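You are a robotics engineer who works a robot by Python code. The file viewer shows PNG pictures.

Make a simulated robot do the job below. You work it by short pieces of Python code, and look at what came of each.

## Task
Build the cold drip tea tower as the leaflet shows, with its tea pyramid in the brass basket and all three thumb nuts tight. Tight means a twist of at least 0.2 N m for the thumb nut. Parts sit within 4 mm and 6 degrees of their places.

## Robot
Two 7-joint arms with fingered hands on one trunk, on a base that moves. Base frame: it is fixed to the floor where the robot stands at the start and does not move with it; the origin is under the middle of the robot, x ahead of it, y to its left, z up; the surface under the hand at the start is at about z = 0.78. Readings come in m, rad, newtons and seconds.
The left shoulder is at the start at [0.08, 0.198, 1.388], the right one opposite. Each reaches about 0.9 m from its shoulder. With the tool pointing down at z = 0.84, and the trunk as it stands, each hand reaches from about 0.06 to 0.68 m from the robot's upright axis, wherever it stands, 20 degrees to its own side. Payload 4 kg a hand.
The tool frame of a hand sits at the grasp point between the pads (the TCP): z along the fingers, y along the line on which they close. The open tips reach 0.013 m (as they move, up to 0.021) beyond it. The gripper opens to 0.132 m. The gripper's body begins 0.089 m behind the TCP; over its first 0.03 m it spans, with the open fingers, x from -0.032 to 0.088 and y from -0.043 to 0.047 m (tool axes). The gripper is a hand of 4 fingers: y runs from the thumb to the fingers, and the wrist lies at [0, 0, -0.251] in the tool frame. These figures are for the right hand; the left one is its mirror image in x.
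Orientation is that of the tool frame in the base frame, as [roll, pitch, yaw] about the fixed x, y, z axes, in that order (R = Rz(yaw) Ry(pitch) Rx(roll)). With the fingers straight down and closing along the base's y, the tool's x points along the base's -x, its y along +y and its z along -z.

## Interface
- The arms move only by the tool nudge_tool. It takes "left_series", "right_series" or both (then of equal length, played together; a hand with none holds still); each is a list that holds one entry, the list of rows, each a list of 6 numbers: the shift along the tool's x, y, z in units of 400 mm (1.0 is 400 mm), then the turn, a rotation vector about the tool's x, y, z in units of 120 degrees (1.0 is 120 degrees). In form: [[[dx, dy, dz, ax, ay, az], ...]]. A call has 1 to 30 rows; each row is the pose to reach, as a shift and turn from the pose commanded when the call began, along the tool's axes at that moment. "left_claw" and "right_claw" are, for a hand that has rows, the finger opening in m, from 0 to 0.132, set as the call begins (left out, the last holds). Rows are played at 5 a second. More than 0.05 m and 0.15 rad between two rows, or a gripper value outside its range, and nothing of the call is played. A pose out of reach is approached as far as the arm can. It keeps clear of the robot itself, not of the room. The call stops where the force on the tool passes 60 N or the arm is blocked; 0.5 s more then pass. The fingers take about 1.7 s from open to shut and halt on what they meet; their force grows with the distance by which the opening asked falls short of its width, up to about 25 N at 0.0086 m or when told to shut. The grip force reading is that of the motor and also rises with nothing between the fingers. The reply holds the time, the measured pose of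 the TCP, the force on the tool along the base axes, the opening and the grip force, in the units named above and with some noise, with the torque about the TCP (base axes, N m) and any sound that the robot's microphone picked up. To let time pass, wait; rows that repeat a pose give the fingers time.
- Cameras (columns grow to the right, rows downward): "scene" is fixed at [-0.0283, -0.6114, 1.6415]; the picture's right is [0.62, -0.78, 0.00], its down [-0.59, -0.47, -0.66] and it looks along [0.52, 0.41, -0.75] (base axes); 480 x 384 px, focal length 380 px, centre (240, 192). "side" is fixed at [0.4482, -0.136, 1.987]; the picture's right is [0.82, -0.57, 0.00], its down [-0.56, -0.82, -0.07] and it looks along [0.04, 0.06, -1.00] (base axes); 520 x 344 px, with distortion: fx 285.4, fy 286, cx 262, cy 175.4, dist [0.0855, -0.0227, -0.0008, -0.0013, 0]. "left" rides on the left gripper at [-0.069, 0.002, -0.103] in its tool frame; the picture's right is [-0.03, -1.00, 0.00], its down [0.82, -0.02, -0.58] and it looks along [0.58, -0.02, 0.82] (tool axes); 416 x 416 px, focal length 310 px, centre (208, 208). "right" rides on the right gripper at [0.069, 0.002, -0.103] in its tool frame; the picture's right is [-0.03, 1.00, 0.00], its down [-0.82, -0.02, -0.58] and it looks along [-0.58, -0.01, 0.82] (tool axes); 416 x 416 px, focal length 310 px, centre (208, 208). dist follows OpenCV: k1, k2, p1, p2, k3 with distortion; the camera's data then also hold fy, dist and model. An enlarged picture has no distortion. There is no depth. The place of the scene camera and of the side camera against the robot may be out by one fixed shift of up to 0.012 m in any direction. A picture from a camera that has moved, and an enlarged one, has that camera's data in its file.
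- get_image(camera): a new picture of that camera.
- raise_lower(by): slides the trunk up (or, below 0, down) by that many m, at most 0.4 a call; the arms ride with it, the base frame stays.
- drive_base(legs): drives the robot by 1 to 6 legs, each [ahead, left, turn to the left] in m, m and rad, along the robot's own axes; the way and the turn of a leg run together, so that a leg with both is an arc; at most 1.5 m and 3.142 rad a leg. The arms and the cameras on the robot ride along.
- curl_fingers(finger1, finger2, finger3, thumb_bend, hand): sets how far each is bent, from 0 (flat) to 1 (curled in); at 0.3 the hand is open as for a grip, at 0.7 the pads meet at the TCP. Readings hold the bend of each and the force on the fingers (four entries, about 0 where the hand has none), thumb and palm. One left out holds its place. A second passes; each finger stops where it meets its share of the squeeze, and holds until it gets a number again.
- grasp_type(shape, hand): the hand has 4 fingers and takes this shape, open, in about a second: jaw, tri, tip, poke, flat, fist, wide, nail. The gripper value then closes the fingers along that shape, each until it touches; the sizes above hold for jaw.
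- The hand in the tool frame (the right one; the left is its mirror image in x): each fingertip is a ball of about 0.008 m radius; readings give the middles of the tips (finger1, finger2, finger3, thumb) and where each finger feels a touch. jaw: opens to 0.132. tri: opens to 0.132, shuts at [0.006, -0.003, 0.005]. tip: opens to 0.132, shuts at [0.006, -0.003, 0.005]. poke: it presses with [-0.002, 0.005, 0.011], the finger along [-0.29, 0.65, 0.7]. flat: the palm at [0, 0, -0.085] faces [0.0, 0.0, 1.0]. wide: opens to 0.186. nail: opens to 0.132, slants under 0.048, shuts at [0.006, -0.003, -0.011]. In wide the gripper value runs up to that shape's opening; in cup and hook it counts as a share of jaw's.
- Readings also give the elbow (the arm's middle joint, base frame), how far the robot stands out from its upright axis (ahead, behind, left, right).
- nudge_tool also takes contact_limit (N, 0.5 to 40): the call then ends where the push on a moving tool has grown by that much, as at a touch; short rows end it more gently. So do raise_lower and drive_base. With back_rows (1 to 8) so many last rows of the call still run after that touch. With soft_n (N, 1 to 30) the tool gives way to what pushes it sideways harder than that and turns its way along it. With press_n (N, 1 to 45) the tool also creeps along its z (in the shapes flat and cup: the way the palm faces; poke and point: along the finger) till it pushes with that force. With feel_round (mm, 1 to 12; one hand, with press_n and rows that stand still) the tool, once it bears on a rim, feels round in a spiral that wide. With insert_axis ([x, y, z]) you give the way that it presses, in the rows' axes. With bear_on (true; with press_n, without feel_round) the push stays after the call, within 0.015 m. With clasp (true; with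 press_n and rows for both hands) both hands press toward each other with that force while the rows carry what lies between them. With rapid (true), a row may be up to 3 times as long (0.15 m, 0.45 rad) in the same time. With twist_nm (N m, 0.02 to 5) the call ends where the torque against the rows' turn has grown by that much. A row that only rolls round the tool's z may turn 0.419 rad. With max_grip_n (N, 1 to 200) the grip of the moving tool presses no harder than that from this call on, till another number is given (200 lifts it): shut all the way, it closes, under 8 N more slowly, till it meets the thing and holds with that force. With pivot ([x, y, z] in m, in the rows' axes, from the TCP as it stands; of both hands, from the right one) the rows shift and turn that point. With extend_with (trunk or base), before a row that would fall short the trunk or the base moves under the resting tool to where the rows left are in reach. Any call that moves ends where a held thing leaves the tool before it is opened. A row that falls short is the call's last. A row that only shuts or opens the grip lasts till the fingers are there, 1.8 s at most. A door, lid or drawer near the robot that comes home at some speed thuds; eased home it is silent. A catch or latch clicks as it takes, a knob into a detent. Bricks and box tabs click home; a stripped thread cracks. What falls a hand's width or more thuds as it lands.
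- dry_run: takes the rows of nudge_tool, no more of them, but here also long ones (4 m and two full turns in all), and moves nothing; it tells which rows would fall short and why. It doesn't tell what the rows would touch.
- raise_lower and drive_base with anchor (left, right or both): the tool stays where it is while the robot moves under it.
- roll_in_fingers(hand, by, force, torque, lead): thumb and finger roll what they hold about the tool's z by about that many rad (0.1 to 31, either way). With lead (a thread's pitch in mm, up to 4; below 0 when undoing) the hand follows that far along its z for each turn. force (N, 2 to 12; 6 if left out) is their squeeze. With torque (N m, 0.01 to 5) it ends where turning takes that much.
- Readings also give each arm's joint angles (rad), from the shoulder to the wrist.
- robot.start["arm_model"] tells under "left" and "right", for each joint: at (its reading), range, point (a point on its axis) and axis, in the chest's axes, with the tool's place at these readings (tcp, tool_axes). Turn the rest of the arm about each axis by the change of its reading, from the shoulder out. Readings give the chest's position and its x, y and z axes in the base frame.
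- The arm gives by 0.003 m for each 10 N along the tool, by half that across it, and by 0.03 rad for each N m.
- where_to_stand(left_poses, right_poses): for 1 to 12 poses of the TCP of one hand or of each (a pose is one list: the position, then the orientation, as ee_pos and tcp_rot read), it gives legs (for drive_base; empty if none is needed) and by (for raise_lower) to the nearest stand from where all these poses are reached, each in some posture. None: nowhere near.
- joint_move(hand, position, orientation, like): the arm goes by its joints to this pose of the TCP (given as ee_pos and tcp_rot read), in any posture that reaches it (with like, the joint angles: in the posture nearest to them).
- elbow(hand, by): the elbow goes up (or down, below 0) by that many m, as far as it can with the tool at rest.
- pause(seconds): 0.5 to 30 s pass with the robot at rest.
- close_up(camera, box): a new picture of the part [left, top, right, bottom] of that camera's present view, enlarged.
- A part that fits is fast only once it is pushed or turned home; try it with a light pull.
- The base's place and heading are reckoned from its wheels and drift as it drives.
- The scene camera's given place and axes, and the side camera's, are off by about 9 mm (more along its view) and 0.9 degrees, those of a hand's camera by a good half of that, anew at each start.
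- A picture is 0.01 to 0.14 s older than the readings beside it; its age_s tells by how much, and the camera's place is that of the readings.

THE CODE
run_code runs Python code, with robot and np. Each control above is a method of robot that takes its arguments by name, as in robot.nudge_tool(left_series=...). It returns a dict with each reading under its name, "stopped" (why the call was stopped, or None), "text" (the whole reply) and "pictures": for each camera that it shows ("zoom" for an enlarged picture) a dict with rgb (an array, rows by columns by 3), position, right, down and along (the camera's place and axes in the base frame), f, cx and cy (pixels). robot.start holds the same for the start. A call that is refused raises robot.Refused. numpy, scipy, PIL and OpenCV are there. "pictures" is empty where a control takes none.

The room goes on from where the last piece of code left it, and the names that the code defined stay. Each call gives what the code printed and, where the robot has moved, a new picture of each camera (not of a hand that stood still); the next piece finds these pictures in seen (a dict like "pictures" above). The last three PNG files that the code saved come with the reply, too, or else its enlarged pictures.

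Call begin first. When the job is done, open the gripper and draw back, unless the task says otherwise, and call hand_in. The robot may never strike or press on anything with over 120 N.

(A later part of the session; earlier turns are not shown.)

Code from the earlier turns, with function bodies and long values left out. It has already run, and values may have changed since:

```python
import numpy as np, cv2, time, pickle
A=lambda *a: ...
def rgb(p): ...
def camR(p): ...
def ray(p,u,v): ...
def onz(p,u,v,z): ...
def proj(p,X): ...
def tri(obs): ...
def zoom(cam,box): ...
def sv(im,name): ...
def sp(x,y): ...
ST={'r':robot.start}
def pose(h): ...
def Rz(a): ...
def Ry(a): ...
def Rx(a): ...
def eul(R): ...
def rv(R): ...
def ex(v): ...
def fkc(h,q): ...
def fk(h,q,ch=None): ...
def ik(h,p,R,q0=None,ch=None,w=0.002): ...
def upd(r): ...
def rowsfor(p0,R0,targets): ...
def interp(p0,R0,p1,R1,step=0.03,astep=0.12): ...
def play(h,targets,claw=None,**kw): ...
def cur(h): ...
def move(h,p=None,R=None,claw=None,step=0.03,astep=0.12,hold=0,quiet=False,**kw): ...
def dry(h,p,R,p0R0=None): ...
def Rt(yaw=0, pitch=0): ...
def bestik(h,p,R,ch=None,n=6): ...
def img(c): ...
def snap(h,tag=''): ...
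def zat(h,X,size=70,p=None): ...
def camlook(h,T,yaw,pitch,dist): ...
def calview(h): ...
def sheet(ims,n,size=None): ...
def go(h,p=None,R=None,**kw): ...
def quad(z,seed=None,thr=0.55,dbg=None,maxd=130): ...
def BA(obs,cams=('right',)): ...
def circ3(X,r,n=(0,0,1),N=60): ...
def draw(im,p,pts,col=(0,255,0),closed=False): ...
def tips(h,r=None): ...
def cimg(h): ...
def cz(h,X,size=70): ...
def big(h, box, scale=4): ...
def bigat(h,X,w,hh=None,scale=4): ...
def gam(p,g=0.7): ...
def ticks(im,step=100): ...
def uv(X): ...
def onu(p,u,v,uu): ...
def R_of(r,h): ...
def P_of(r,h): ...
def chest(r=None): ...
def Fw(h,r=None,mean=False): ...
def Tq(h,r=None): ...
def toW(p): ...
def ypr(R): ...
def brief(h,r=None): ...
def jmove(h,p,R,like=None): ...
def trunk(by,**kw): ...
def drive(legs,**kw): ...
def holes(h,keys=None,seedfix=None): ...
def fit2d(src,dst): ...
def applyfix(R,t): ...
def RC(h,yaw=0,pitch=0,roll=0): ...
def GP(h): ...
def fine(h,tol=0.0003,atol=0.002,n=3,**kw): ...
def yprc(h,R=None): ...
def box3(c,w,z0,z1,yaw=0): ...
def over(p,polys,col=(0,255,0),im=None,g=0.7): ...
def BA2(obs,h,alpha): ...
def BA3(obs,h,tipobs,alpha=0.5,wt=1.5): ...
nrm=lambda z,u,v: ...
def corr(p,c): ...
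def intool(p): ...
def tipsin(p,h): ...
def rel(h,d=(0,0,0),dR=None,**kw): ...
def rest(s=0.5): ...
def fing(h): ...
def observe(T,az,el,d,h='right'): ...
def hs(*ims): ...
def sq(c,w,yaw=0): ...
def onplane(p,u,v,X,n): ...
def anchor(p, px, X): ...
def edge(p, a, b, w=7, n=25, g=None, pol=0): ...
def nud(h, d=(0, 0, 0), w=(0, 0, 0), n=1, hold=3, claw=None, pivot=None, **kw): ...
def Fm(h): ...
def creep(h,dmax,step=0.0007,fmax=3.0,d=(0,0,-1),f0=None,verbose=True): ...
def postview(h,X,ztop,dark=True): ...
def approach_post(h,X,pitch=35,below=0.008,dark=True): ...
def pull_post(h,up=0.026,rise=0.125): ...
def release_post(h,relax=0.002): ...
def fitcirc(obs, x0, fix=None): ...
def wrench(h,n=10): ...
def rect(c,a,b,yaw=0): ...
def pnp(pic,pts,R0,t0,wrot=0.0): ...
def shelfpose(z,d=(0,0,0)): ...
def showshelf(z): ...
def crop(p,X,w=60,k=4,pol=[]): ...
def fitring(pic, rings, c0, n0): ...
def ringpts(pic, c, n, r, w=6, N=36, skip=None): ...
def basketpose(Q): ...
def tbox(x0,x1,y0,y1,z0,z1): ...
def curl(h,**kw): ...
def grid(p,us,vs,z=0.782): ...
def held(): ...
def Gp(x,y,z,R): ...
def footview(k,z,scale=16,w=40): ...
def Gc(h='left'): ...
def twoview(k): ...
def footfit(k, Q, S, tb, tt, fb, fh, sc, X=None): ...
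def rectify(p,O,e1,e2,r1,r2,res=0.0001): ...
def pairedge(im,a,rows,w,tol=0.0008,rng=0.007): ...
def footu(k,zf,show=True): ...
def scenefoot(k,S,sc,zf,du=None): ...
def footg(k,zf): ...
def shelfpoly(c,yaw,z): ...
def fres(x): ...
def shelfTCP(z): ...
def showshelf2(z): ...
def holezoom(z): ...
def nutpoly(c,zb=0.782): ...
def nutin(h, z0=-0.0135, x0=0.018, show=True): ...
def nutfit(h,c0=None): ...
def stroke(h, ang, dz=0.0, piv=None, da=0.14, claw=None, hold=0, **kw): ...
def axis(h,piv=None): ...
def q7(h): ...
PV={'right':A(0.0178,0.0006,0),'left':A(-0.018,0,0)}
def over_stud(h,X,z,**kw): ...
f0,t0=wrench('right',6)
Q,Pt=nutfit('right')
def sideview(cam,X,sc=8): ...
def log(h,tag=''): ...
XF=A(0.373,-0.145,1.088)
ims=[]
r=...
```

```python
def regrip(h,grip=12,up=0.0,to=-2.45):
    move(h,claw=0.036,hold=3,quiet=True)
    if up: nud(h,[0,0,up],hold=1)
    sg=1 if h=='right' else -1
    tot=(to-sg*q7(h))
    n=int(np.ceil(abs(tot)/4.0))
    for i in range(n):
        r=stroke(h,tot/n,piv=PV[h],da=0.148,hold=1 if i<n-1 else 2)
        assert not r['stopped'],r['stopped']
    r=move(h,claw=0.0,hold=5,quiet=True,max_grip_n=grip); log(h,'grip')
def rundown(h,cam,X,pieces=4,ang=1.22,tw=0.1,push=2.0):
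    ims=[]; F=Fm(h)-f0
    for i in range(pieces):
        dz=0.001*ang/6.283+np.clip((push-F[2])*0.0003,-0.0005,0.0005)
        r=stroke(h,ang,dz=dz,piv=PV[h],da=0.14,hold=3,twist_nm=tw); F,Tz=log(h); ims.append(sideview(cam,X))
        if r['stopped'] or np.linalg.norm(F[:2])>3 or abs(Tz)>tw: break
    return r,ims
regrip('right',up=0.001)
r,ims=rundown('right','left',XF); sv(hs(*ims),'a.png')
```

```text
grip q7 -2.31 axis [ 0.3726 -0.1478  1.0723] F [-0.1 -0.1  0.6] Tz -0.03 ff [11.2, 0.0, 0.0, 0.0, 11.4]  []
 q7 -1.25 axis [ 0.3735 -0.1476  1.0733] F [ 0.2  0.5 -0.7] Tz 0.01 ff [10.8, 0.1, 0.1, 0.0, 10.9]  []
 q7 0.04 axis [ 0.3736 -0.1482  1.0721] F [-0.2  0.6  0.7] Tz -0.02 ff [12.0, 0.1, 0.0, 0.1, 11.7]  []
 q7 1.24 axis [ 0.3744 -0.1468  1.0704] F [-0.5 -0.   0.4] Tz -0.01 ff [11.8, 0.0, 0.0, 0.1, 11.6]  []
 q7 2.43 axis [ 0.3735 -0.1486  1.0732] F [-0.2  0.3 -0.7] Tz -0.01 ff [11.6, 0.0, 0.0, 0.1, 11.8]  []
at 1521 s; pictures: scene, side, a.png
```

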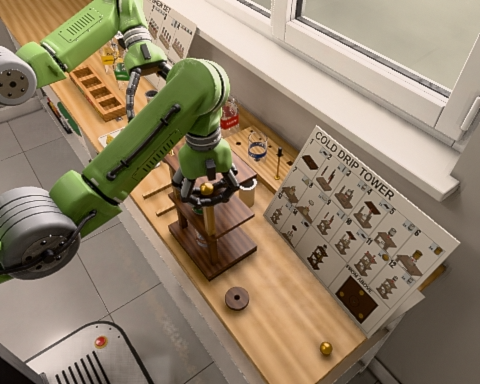

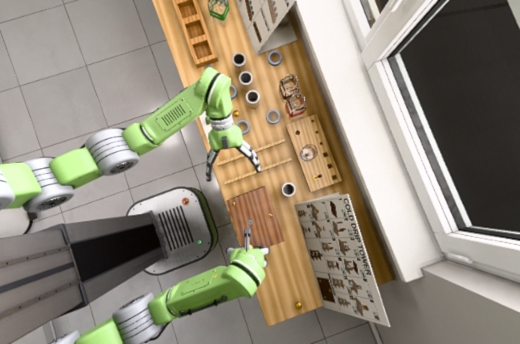

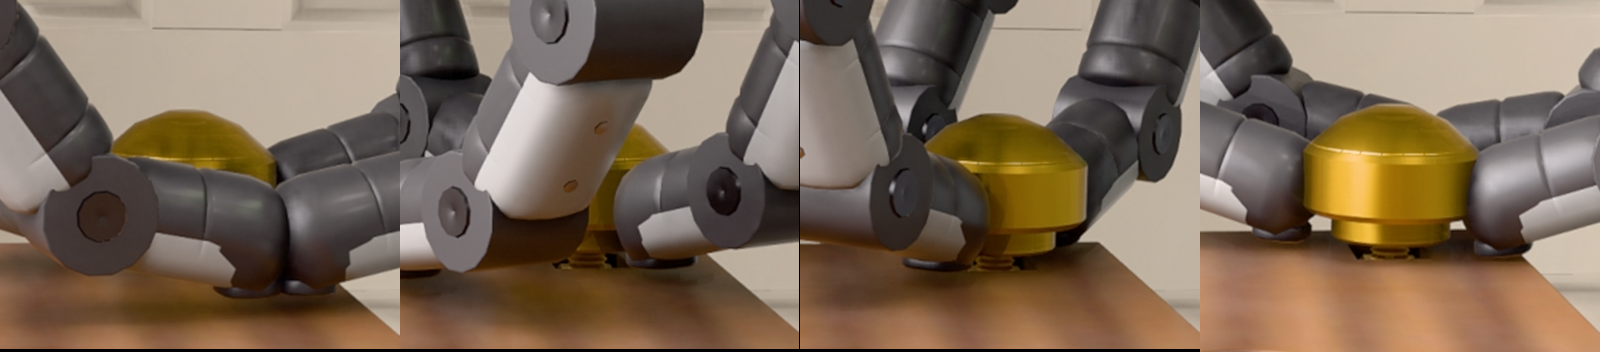

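```python
regrip('right',up=0.0028)
nud('right',[0,0,-0.0008]); log('right')
r,ims=rundown('right','left',XF,push=1.5); sv(hs(*ims),'a.png'); fing('right')
```

```text
grip q7 -2.33 axis [ 0.3731 -0.1468  1.0752] F [-0.2 -0.2  0.8] Tz 0.00 ff [11.2, 0.0, 0.0, 0.0, 11.5]  []
 q7 -2.33 axis [ 0.3742 -0.1484  1.0748] F [-0.1  0.6  1.4] Tz -0.02 ff [11.9, 0.1, 0.1, 0.0, 12.2]  []
 q7 -1.21 axis [ 0.374  -0.1478  1.073 ] F [-0.2  0.7  2.6] Tz 0.02 ff [12.2, 0.0, 0.0, 0.0, 12.0]  []
 q7 0.07 axis [ 0.3735 -0.1463  1.0731] F [0.3 0.5 2.5] Tz 0.02 ff [12.5, 0.0, 0.1, 0.0, 11.9]  []
 q7 1.29 axis [ 0.3725 -0.1477  1.0736] F [-0.   0.2  0.3] Tz 0.01 ff [11.5, 0.0, 0.0, 0.1, 11.2]  []
 q7 2.47 axis [ 0.3714 -0.1461  1.0739] F [0.2 0.1 1.8] Tz 0.00 ff [11.8, 0.0, 0.0, 0.0, 11.4]  []
  ff [11.8, 0.0, 0.0, 0.0, 11.4, 0.0] tips [[0.0181, 0.0177, -0.0108], [-0.0183, 0.0062, -0.0127], [-0.0182, -0.0061, -0.0122], [0.0192, -0.018, -0.0107]] {'right_touch': [[0.0188, 0.0135, -0.0111], None, None, [0.0182, -0.0132, -0.011]]}
at 1547 s; pictures: scene, side, a.png
```

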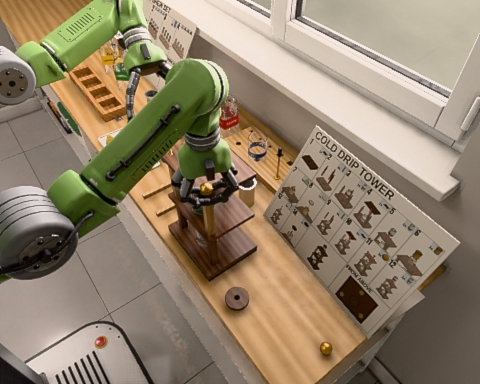

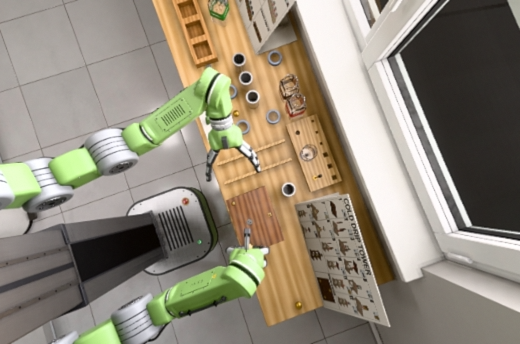

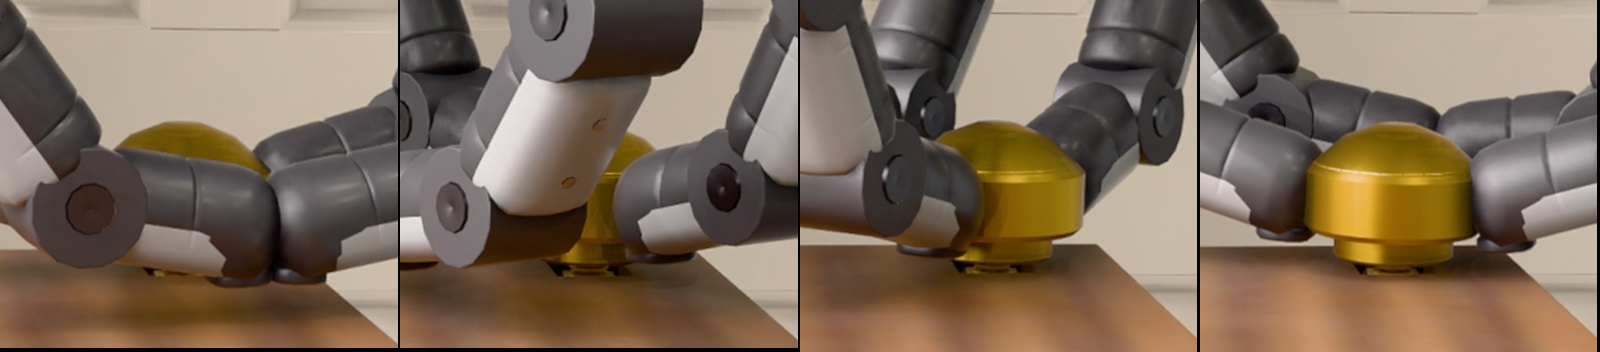

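```python
allims=[]
for j in range(2):
    regrip('right',up=0.0006)
    nud('right',[0,0,-0.0006])
    r,ims=rundown('right','left',XF,push=1.5); allims.append(ims[-1])
    if r['stopped'] or len(ims)<4: break
sv(hs(*allims),'a.png'); fing('right')
```

```text
grip q7 -2.36 axis [ 0.3746 -0.1478  1.0731] F [-0.3 -0.   0.7] Tz 0.02 ff [9.7, 0.0, 0.0, 0.0, 9.6]  []
 q7 -1.25 axis [ 0.3734 -0.1473  1.0729] F [-0.3  0.5  1.5] Tz 0.03 ff [6.2, 0.0, 0.2, 0.0, 6.0]  []
 q7 0.02 axis [ 0.3737 -0.1475  1.0719] F [-0.   0.8  2.2] Tz 0.02 ff [6.4, 0.0, 0.0, 0.0, 6.0]  []
 q7 1.24 axis [ 0.3725 -0.1472  1.0728] F [-0.1  0.4  0.8] Tz 0.02 ff [6.0, 0.0, 0.0, 0.0, 5.8]  []
 q7 2.39 axis [ 0.3747 -0.1481  1.0739] F [-0.1  0.4 -0.1] Tz 0.05 ff [5.5, 0.1, 0.0, 0.1, 5.6]  []
grip q7 -2.31 axis [ 0.3736 -0.1473  1.0735] F [-0.1 -0.2  0.8] Tz -0.06 ff [10.6, 0.0, 0.1, 0.0, 10.9]  []
 q7 -1.25 axis [ 0.3734 -0.1477  1.0724] F [-0.3  0.2  0.5] Tz 0.08 ff [11.0, 0.0, 0.0, 0.0, 11.1]  []
 q7 0.04 axis [ 0.3746 -0.1478  1.0723] F [-0.4  0.9  1.2] Tz -0.02 ff [11.8, 0.0, 0.0, 0.0, 11.3]  []
 q7 1.27 axis [ 0.373  -0.1473  1.0726] F [0.2 0.5 2.5] Tz 0.04 ff [12.4, 0.0, 0.1, 0.0, 11.7]  []
 q7 2.45 axis [ 0.3742 -0.1466  1.0716] F [0.1 0.3 0.5] Tz 0.05 ff [11.1, 0.0, 0.0, 0.1, 11.2]  []
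  ff [11.1, 0.0, 0.0, 0.1, 11.2, 0.0] tips [[0.0183, 0.0184, -0.0097], [-0.0181, 0.0063, -0.0124], [-0.0171, -0.0063, -0.0125], [0.0181, -0.0182, -0.0103]] {'right_touch': [[0.0193, 0.0123, -0.0112], None, None, [0.0169, -0.0113, -0.0112]]}
at 1598 s; pictures: scene, side, a.png
```

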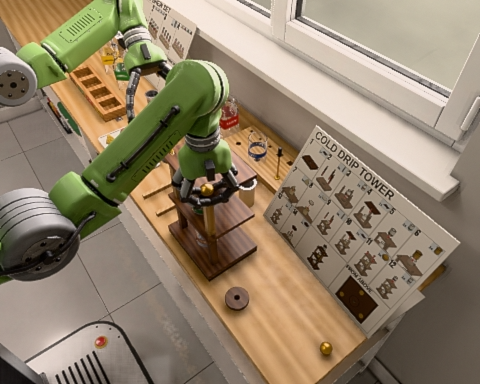

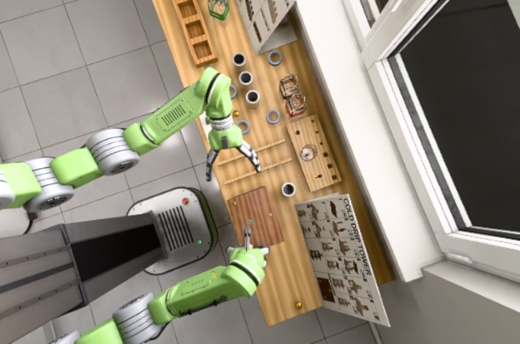

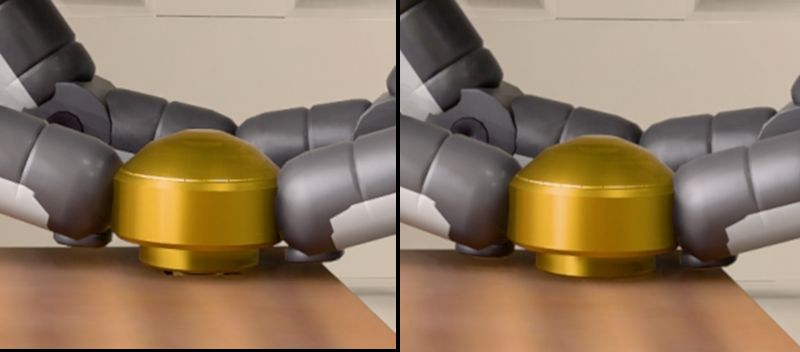

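```python
REF=bigat('scene',A(0.42,-0.074,0.87),110,110,6)
regrip('right',grip=20,up=0.0015)
move('right',hold=4,quiet=True); nud('right',[0,0,-0.0006])
def tzmean(h,n=6):
    Fs=[];Ts=[]
    for i in range(n):
        r=rest(0.5); Fs.append(Fw(h,r,True)); Ts.append(Tq(h,r))
    F=np.mean(Fs,0)-f0; T=np.mean(Ts,0)-t0; R=pose(h)[1]; tz=(T-np.cross(R@PV[h],F))[2]
    print('  mean F',F.round(1),'Tz about nut %.3f'%tz,'(raw %.3f)'%T[2],'q7 %.3f'%q7(h),'ff',ST['r'][h+'_finger forces'][:5]); return tz
tzmean('right')
for i in range(9):
    r=stroke('right',0.5,dz=0.00008,piv=PV['right'],da=0.07,hold=2,twist_nm=0.1); F,Tz=log('right')
    if r['stopped'] or Tz>0.1: break
tzmean('right'); print(r['text'][-300:])
sv(sideview('left',XF,10),'a.png')
```

```text
grip q7 -2.33 axis [ 0.3731 -0.148   1.0723] F [-0.1  0.   0.6] Tz -0.00 ff [17.4, 0.0, 0.1, 0.0, 17.6]  []
  mean F [-0.2  0.   2.1] Tz about nut -0.017 (raw -0.017) q7 -2.323 ff [18.4, 0.0, 0.0, 0.0, 18.3]
 q7 -1.89 axis [ 0.3737 -0.1463  1.0718] F [-0.9  0.6  2.8] Tz 0.05 ff [18.9, 0.1, 0.1, 0.0, 18.4]  []
 q7 -1.48 axis [ 0.3733 -0.1465  1.0727] F [-0.3  0.3  3.7] Tz 0.04 ff [19.0, 0.0, 0.1, 0.0, 18.1]  []
 q7 -0.93 axis [ 0.3739 -0.1479  1.0726] F [-1.3  0.2  2.7] Tz 0.03 ff [19.0, 0.0, 0.0, 0.0, 18.0]  []
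 q7 -0.37 axis [ 0.374  -0.1473  1.0718] F [-1.2 -0.3  2.2] Tz 0.15 ff [20.5, 0.1, 0.0, 0.1, 18.3]  []
  mean F [-1.2  0.2  2.3] Tz about nut 0.118 (raw 0.098) q7 -0.370 ff [19.9, 0.0, 0.2, 0.0, 17.9]
f: [3.491, -2.793]
trunk travel left (down, up): [-0.828, 0.012]
robot x, y, heading: [-0.1171, 0.0228, -0.238]
stands out: [0.624, 0.275, 0.338, 0.275]
chest position: [-0.1114, 0.0228, 1.43]
chest axes: [[0.9717, -0.2364, -0.0021], [0.2364, 0.9717, -0.0004], [0.0021, -0.0001, 1.0]]
stops so far: 1
at 1631 s; pictures: scene, right, side, a.png
```

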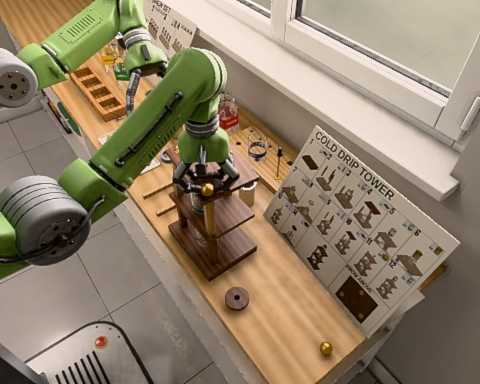

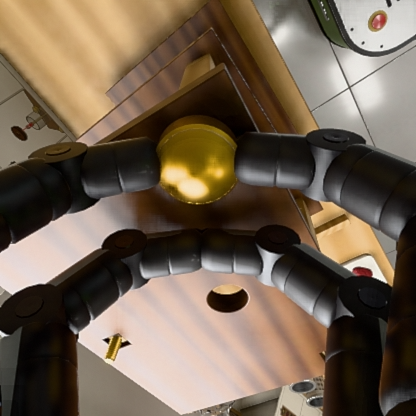

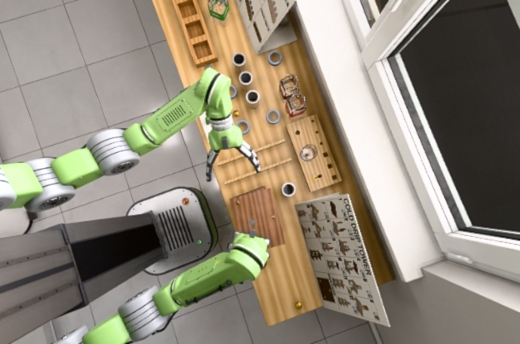

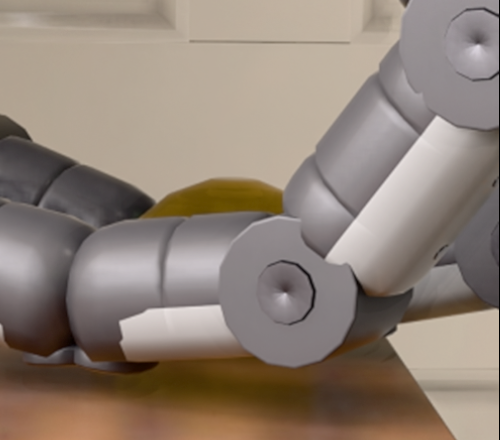

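```python
def towerview():
    b=bigat('side',A(0.42,-0.074,1.0),90,90,8); a=bigat('scene',A(0.42,-0.074,0.87),110,110,6)
    im=over(b,shelfpoly(A(0.4201,-0.0730),0.45,1.073)[:1],g=0.8)
    sv(hs(ticks(im,50),ticks(gam(a,0.8),50)),'a.png'); return a,b
a_,b_=towerview(); sv(hs(ticks(gam(REF,0.8),50),gam(big('left',[110,0,360,250],2.5),0.8)[::-1,::-1].copy()),'b.png')
```

```text
at 1631 s; pictures: a.png, b.png
```

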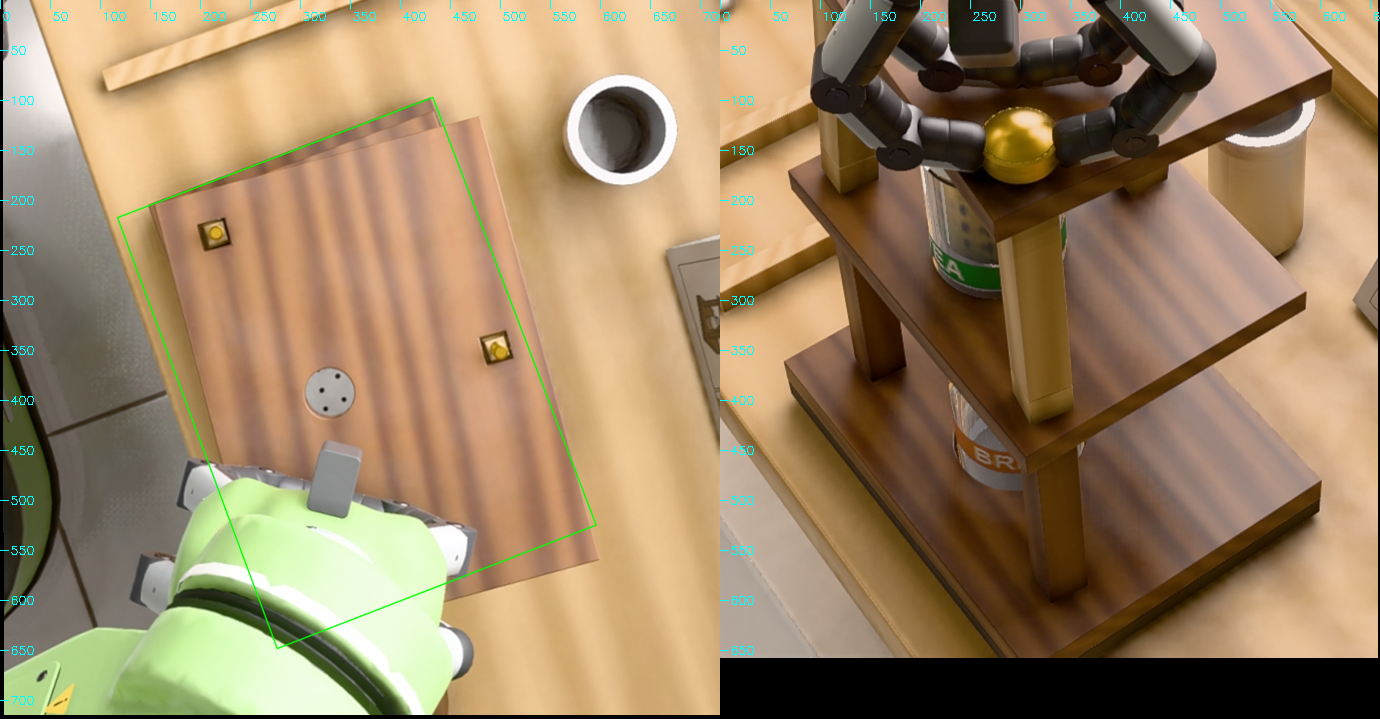

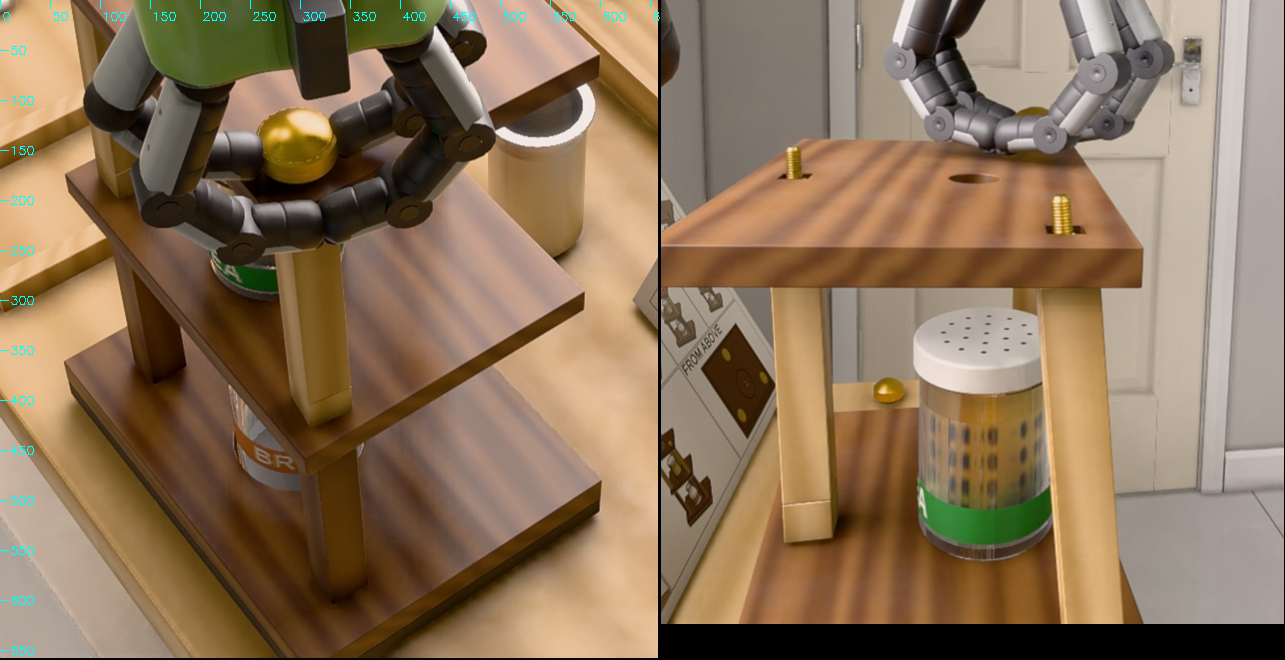

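```python
for i in range(5):
    r=stroke('right',-0.06,piv=PV['right'],da=0.02,hold=2); tz=tzmean('right',3)
    b=bigat('side',A(0.42,-0.074,1.0),90,90,8)
    if tz<0.0: break
a_,b_=towerview()
```

```text
mean F [-0.   0.6 -1.5] Tz about nut 0.051 (raw 0.045) q7 -0.380 ff [21.0, 0.0, 0.0, 0.0, 17.5]
  mean F [ 0.3  0.7 -2.1] Tz about nut 0.019 (raw 0.018) q7 -0.438 ff [20.5, 0.0, 0.1, 0.0, 17.4]
  mean F [ 0.1  0.7 -1.1] Tz about nut 0.018 (raw 0.015) q7 -0.480 ff [19.9, 0.1, 0.0, 0.0, 17.5]
  mean F [ 0.1  0.3 -1.2] Tz about nut -0.075 (raw -0.075) q7 -0.536 ff [20.2, 0.1, 0.1, 0.0, 18.2]
at 1645 s; pictures: scene, right, side, a.png
```

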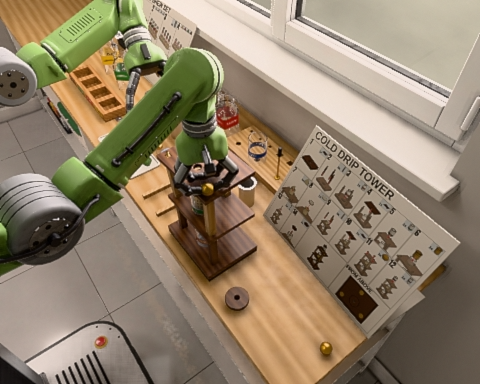

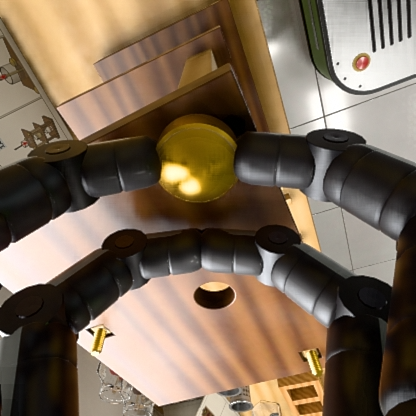

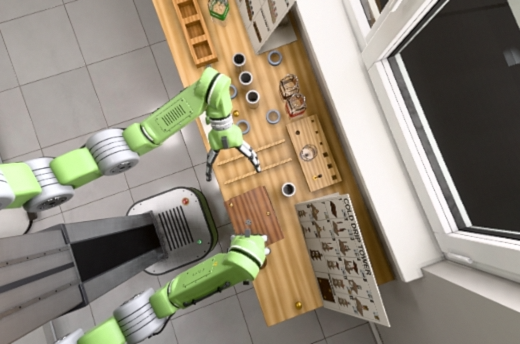

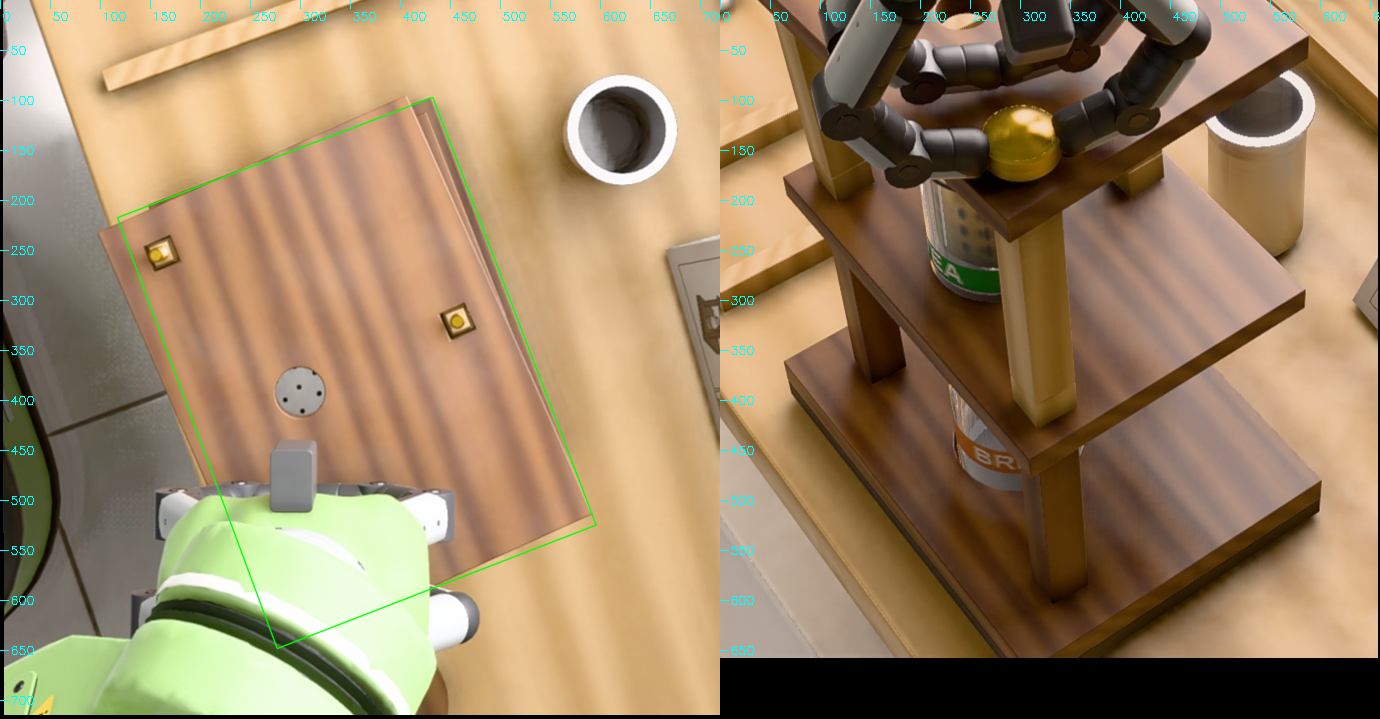

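```python
r=stroke('right',0.05,dz=0.001,piv=PV['right'],da=0.02,hold=2); tzmean('right',2)
move('right',claw=0.036,hold=5)
f0,t0=wrench('right',8); print(f0,t0)
a_,b_=towerview()
```

```text
mean F [-0.   0.2  1.8] Tz about nut -0.010 (raw -0.012) q7 -0.490 ff [19.2, 0.1, 0.1, 0.0, 19.1]
R p [ 0.382  -0.1307  1.0716] ypr [67.22  0.23 -0.03] F [ 1.3  0.7 -0.1] T [0.   0.02 0.02] w 0.0366 gf 0.1 
[0.1422 0.0543 0.0037] [0.0061 0.0015 0.0125]
at 1656 s; pictures: scene, right, side, a.png
```

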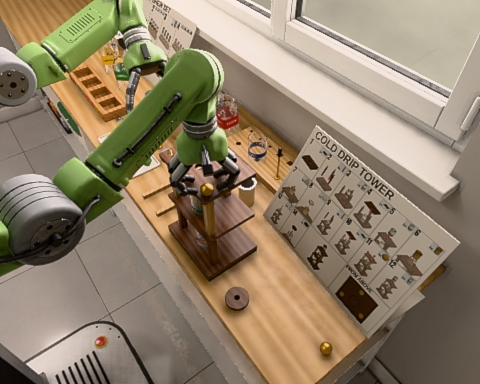

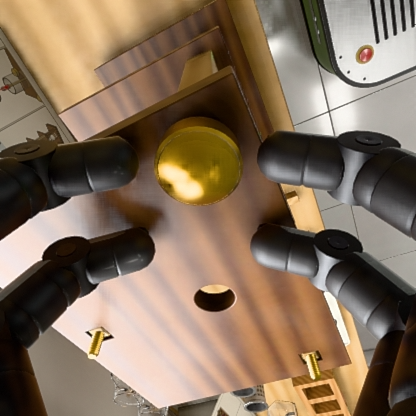

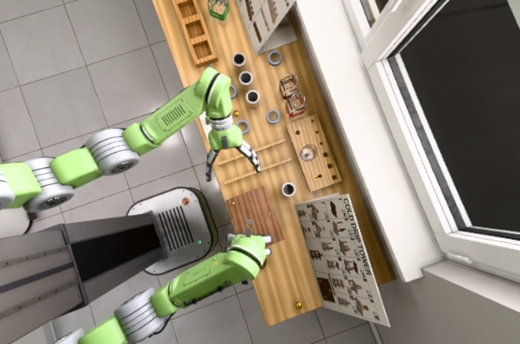

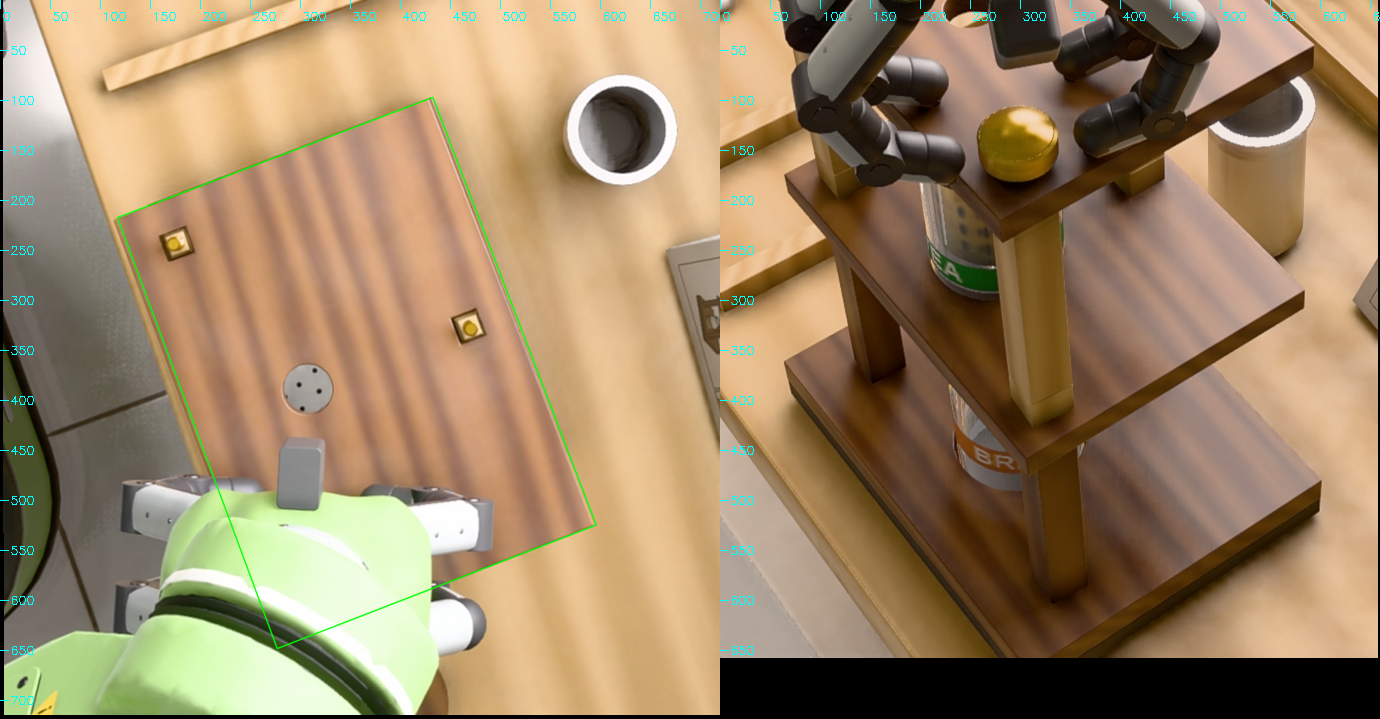

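```python
r=upd(robot.grasp_type(shape='wide',hand='left')); move('left',claw=0.155,hold=3,quiet=True)
Rh=RC('left',-89.55,47); G=A(0.4201,0.002,1.067); ph=G-Rh@GP('left')
print(dry('left',ph,Rh)[:150])
go('left',ph-0.045*Rh[:,2],Rh,step=0.015); rest(0.5)
Q=big('left',[0,0,416,300],2.2); sv(ticks(over(Q,shelfpoly(A(0.4201,-0.0735),0.45,1.073)+shelfpoly(A(0.4201,-0.0735),0.45,1.061)[:1]),50),'a.png')
```

```text
left hand would fall short: row 2, 3 (row 2: joint 5 at its end (1 is at the shoulder); short by 0.023 m and 0.035 rad; another posture of the arm rea
Traceback (most recent call last):
  File "code198", line 4, in <module>
    go('left',ph-0.045*Rh[:,2],Rh,step=0.015); rest(0.5)
    ~~^^^^^^^^^^^^^^^^^^^^^^^^^^^^^^^^^^^^^^^
  File "code13", line 6, in go
    raise RuntimeError('DRY: '+t)
RuntimeError: DRY: left hand would fall short: row 2 (row 2: joint 5 at its end (1 is at the shoulder); short by 0.023 m and 0.07 rad; another posture of the arm reaches the last pose; with extend_with the robot looks for a place from which the rows are in reach)
left fingertips at the last pose, as now bent (base frame): [[0.334, -0.045, 1.103], [0.329, -0.069, 1.129], [0.494, -0.11, 1.129], [0.501, -0.085, 1.102]]
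at 1659 s; pictures: scene, left, side
```

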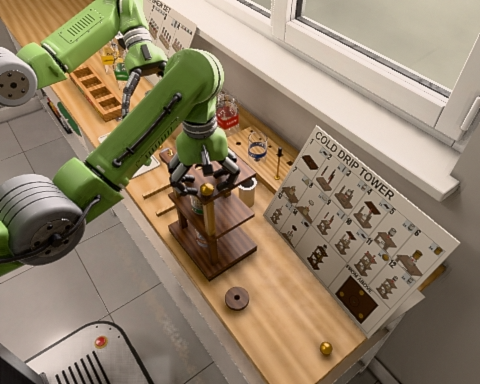

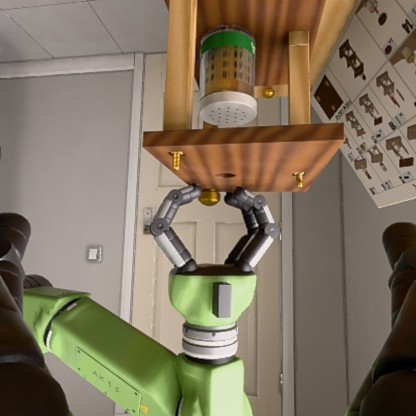

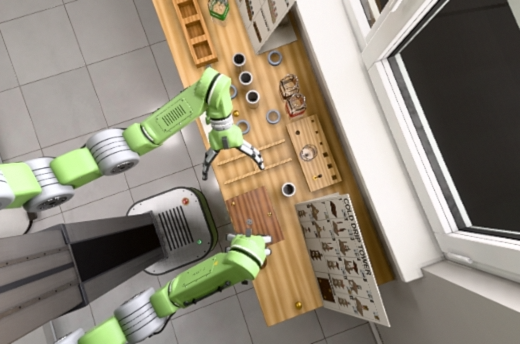

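```python
for pit in (38,32,26):
    Rh=RC('left',-89.55,pit); ph=G-Rh@GP('left'); t=dry('left',ph,Rh); print(pit,t[:100])
    if 'every row' in t: break
go('left',ph-0.045*Rh[:,2],Rh,step=0.015); rest(0.5); print(ST['r']['left_joint angles'])
Q=big('left',[0,0,416,300],2.2); sv(ticks(over(Q,shelfpoly(A(0.4201,-0.0735),0.45,1.073)+shelfpoly(A(0.4201,-0.0735),0.45,1.061)[:1]),50),'a.png')
```

```text
38 every row is in reach
left fingertips at the last pose, as now bent (base frame): [[0.326, -0.078, 1
L p [0.4208 0.0168 1.1184] ypr [ 90.42 -37.93   0.09] F [-0.4 -0.2  0.2] T [-0.03  0.01  0.01] w 0.1549 gf 0.1 
[-0.058, 0.058, 1.005, 1.026, 2.854, 2.529, -0.63]
at 1661 s; pictures: scene, left, side, a.png
```

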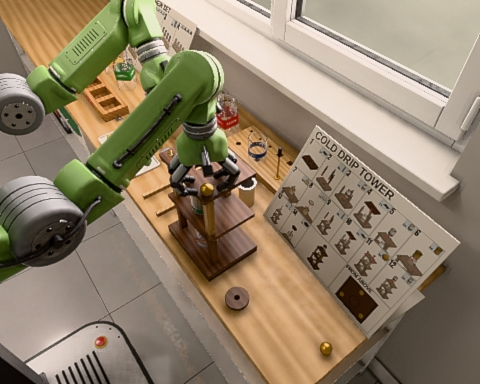

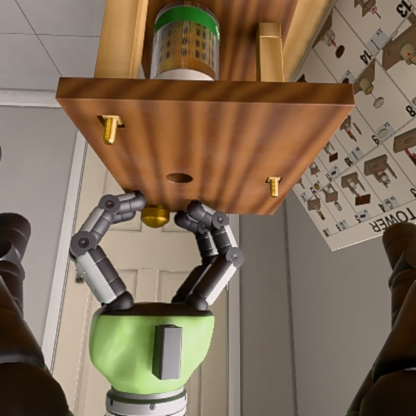

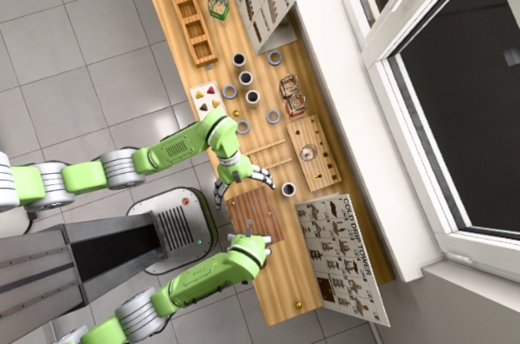

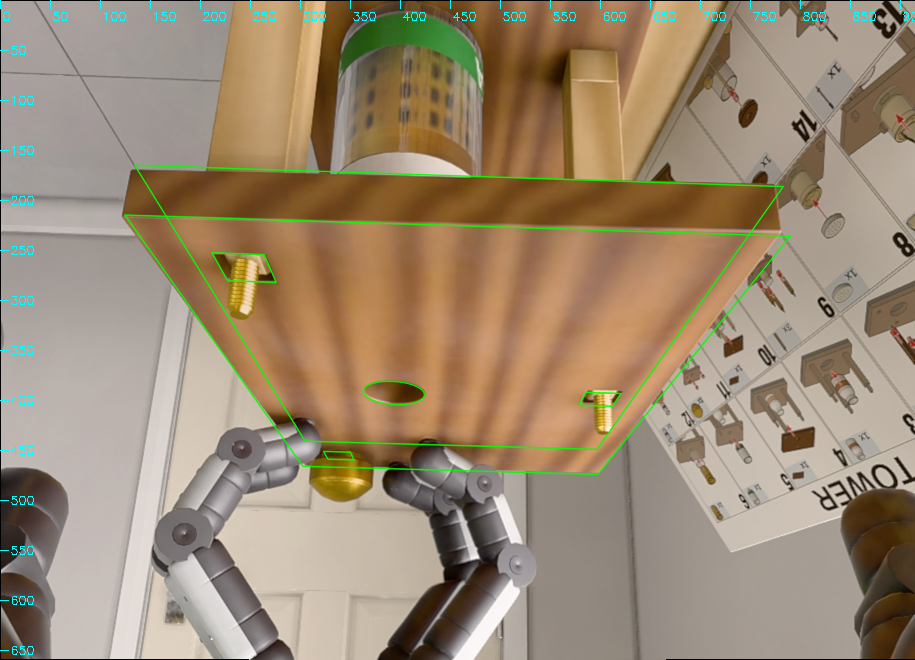

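```python
fl0,tl0=wrench('left',4)
G=A(0.4193,0.003,1.067); r=go('left',G-Rh@GP('left'),Rh,step=0.008,contact_limit=2.5)
r=move('left',claw=0.118,hold=8,max_grip_n=12); fing('left'); print(wrench('left',4)[0]-fl0)
a_,b_=towerview(); sv(gam(bigat('scene',A(0.42,0.0,1.07),90,70,7),0.8),'b.png')
```

```text
L p [ 0.4203 -0.01    1.0829] ypr [ 90.54 -37.93   0.21] F [0.3 0.2 0.5] T [-0.01 -0.04  0.02] w 0.1549 gf 0.0 
L p [ 0.42   -0.0095  1.0836] ypr [ 90.25 -37.82  -0.32] F [-0.4 -0.3  1.1] T [ 0.06 -0.22  0.07] w 0.1176 gf 7.2 
  ff [10.7, 0.0, 0.0, 0.1, 10.7, 0.1] tips [[-0.0177, 0.069, 0.0048], [0.0174, 0.0487, 0.0084], [0.0172, -0.0496, 0.0085], [-0.0178, -0.0772, 0.0049]] {'left_touch': [[-0.0189, 0.0641, 0.0024], None, None, [-0.0189, -0.0698, -0.0017]]}
[-0.4721 -0.3138  1.875 ]
at 1671 s; pictures: scene, left, side, a.png, b.png
```

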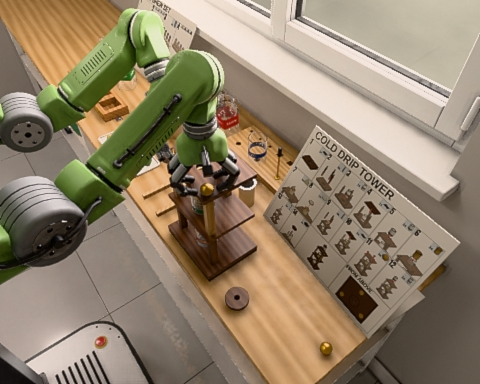

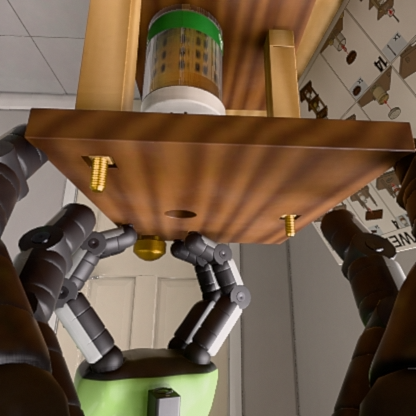

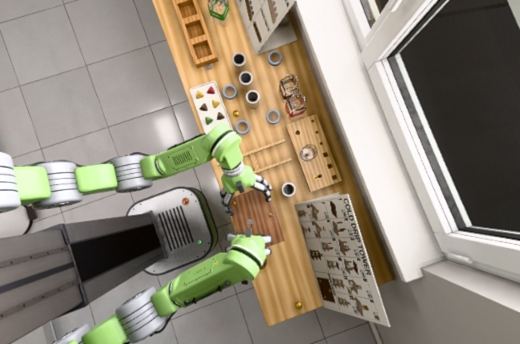

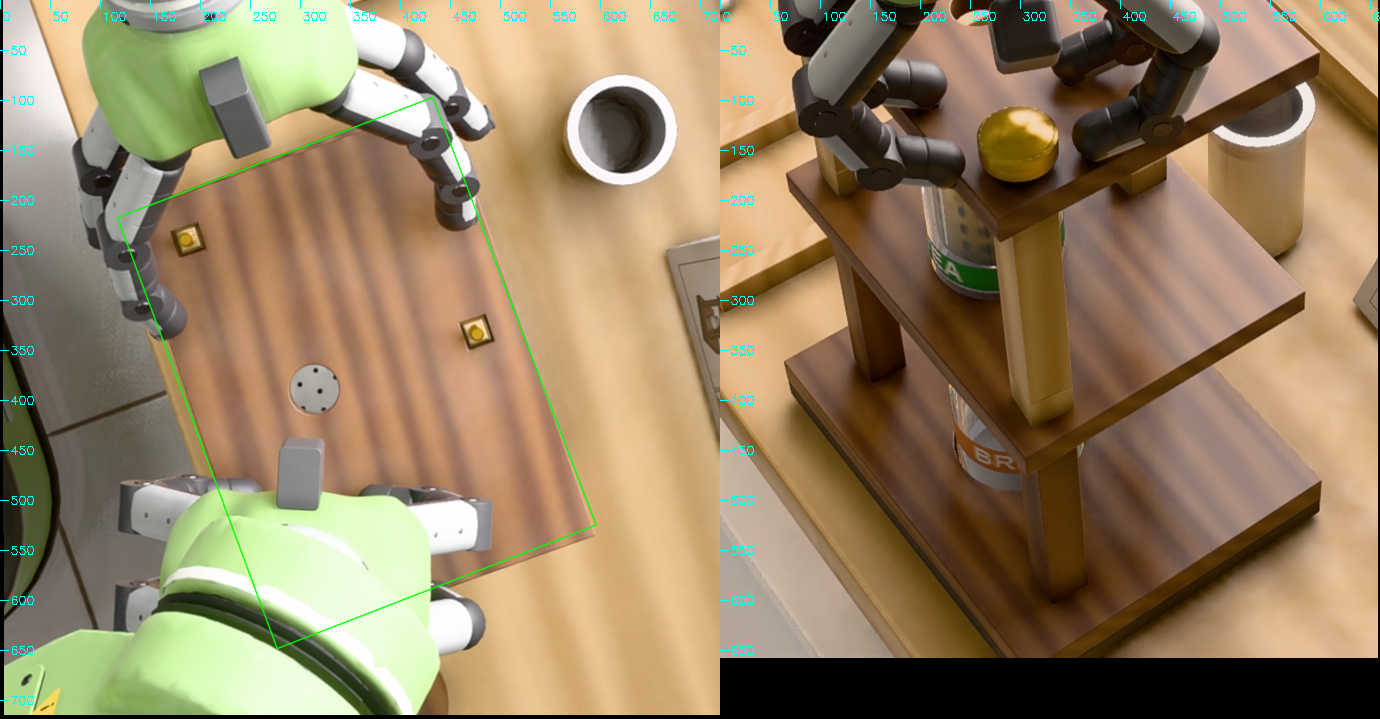

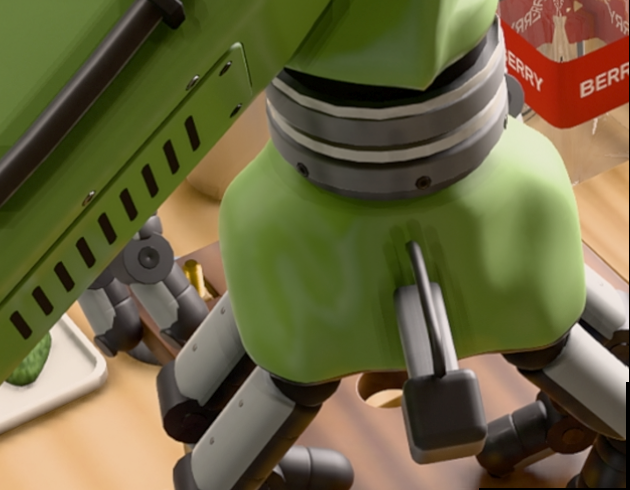

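```python
nud('left',[-0.0035,0,0],n=2); fing('left')
r=move('right',claw=0.0,hold=8,max_grip_n=24); fing('right'); tz=tzmean('right',4)
if (Fm('right')-f0)[2]<0.5: nud('right',[0,0,-0.0007])
for i in range(10):
    r=stroke('right',0.06,piv=PV['right'],da=0.02,hold=2); tz=tzmean('right',4); print('   left F',(Fm('left')-fl0).round(1),A(ST['r']['left_fingertips'])[[0,3],1])
    if tz>0.22 or r['stopped']: break
a_,b_=towerview(); print(r['text'][-200:])
```

```text
ff [7.9, 0.0, 0.0, 0.0, 9.1, 0.0] tips [[-0.0185, 0.068, 0.0053], [0.0175, 0.0567, 0.0073], [0.018, -0.0563, 0.0068], [-0.0181, -0.0783, 0.0032]] {'left_touch': [[-0.0183, 0.0616, 0.0027], None, None, [-0.0202, -0.072, -0.001]]}
R p [ 0.3811 -0.1309  1.0692] ypr [67.16  0.4  -0.15] F [ 1.6 -1.3 -0.1] T [-0.    0.02 -0.06] w 0.01 gf 24.0 
  ff [19.8, 0.0, 0.1, 0.1, 22.9, 0.0] tips [[0.0191, 0.0197, -0.0122], [-0.0186, 0.0047, -0.0117], [-0.0176, -0.0052, -0.0119], [0.0178, -0.0143, -0.0128]] {'right_touch': [[0.0192, 0.0154, -0.0121], None, None, [0.0172, -0.0105, -0.0108]]}
  mean F [ 1.1 -1.   0.1] Tz about nut -0.105 (raw -0.080) q7 -0.511 ff [20.1, 0.0, 0.1, 0.0, 23.1]
  mean F [ 0.7  0.4 -1.4] Tz about nut 0.073 (raw 0.080) q7 -0.466 ff [19.9, 0.0, 0.0, 0.1, 20.2]
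   left F [0.2 0.3 2.3] [ 0.0691 -0.0771]
  mean F [-0.   0.2 -1.1] Tz about nut 0.127 (raw 0.125) q7 -0.415 ff [20.4, 0.0, 0.0, 0.1, 20.2]
   left F [-0.1  0.5  2.4] [ 0.069  -0.0779]
  mean F [-0.5 -0.4 -0.9] Tz about nut 0.126 (raw 0.123) q7 -0.374 ff [20.5, 0.1, 0.0, 0.1, 20.2]
   left F [0.6 0.6 2.3] [ 0.0685 -0.0778]
  mean F [-0.6  0.2 -1. ] Tz about nut 0.167 (raw 0.158) q7 -0.321 ff [20.9, 0.1, 0.0, 0.0, 20.5]
   left F [1.  0.6 2.4] [ 0.068  -0.0759]
  mean F [-0.8  0.5 -1.1] Tz about nut 0.179 (raw 0.162) q7 -0.274 ff [20.9, 0.1, 0.0, 0.1, 20.2]
   left F [1.2 0.4 2. ] [ 0.0683 -0.0794]
  mean F [-0.8 -0.2 -1.1] Tz about nut 0.190 (raw 0.182) q7 -0.229 ff [21.1, 0.0, 0.1, 0.1, 20.6]
   left F [1.2 0.1 1.8] [ 0.0681 -0.0789]
  mean F [-1.5 -0.6  0. ] Tz about nut 0.164 (raw 0.155) q7 -0.178 ff [21.2, 0.1, 0.0, 0.0, 21.7]
   left F [1.3 0.4 3.3] [ 0.067  -0.0766]
  mean F [-1.  -0.3  0. ] Tz about nut 0.194 (raw 0.188) q7 -0.133 ff [21.3, 0.1, 0.0, 0.0, 20.9]
   left F [1.2 0.2 1.7] [ 0.0667 -0.0774]
  mean F [-1.   0.7 -0.3] Tz about nut 0.208 (raw 0.188) q7 -0.087 ff [21.4, 0.1, 0.0, 0.0, 20.4]
   left F [ 0.9 -0.4  2.9] [ 0.067  -0.0794]
  mean F [-1.2 -0.8 -0.1] Tz about nut 0.201 (raw 0.202) q7 -0.040 ff [21.2, 0.0, 0.0, 0.0, 21.2]
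   left F [1.2 0.7 1.9] [ 0.067  -0.0795]
8, -0.238]
stands out: [0.622, 0.275, 0.275, 0.275]
chest position: [-0.1105, 0.0221, 1.4069]
chest axes: [[0.9716, -0.2364, -0.0022], [0.2364, 0.9717, 0.0001], [0.0021, -0.0006, 1.0]]
stops so far: 1
at 1714 s; pictures: scene, right, left, side, a.png
```

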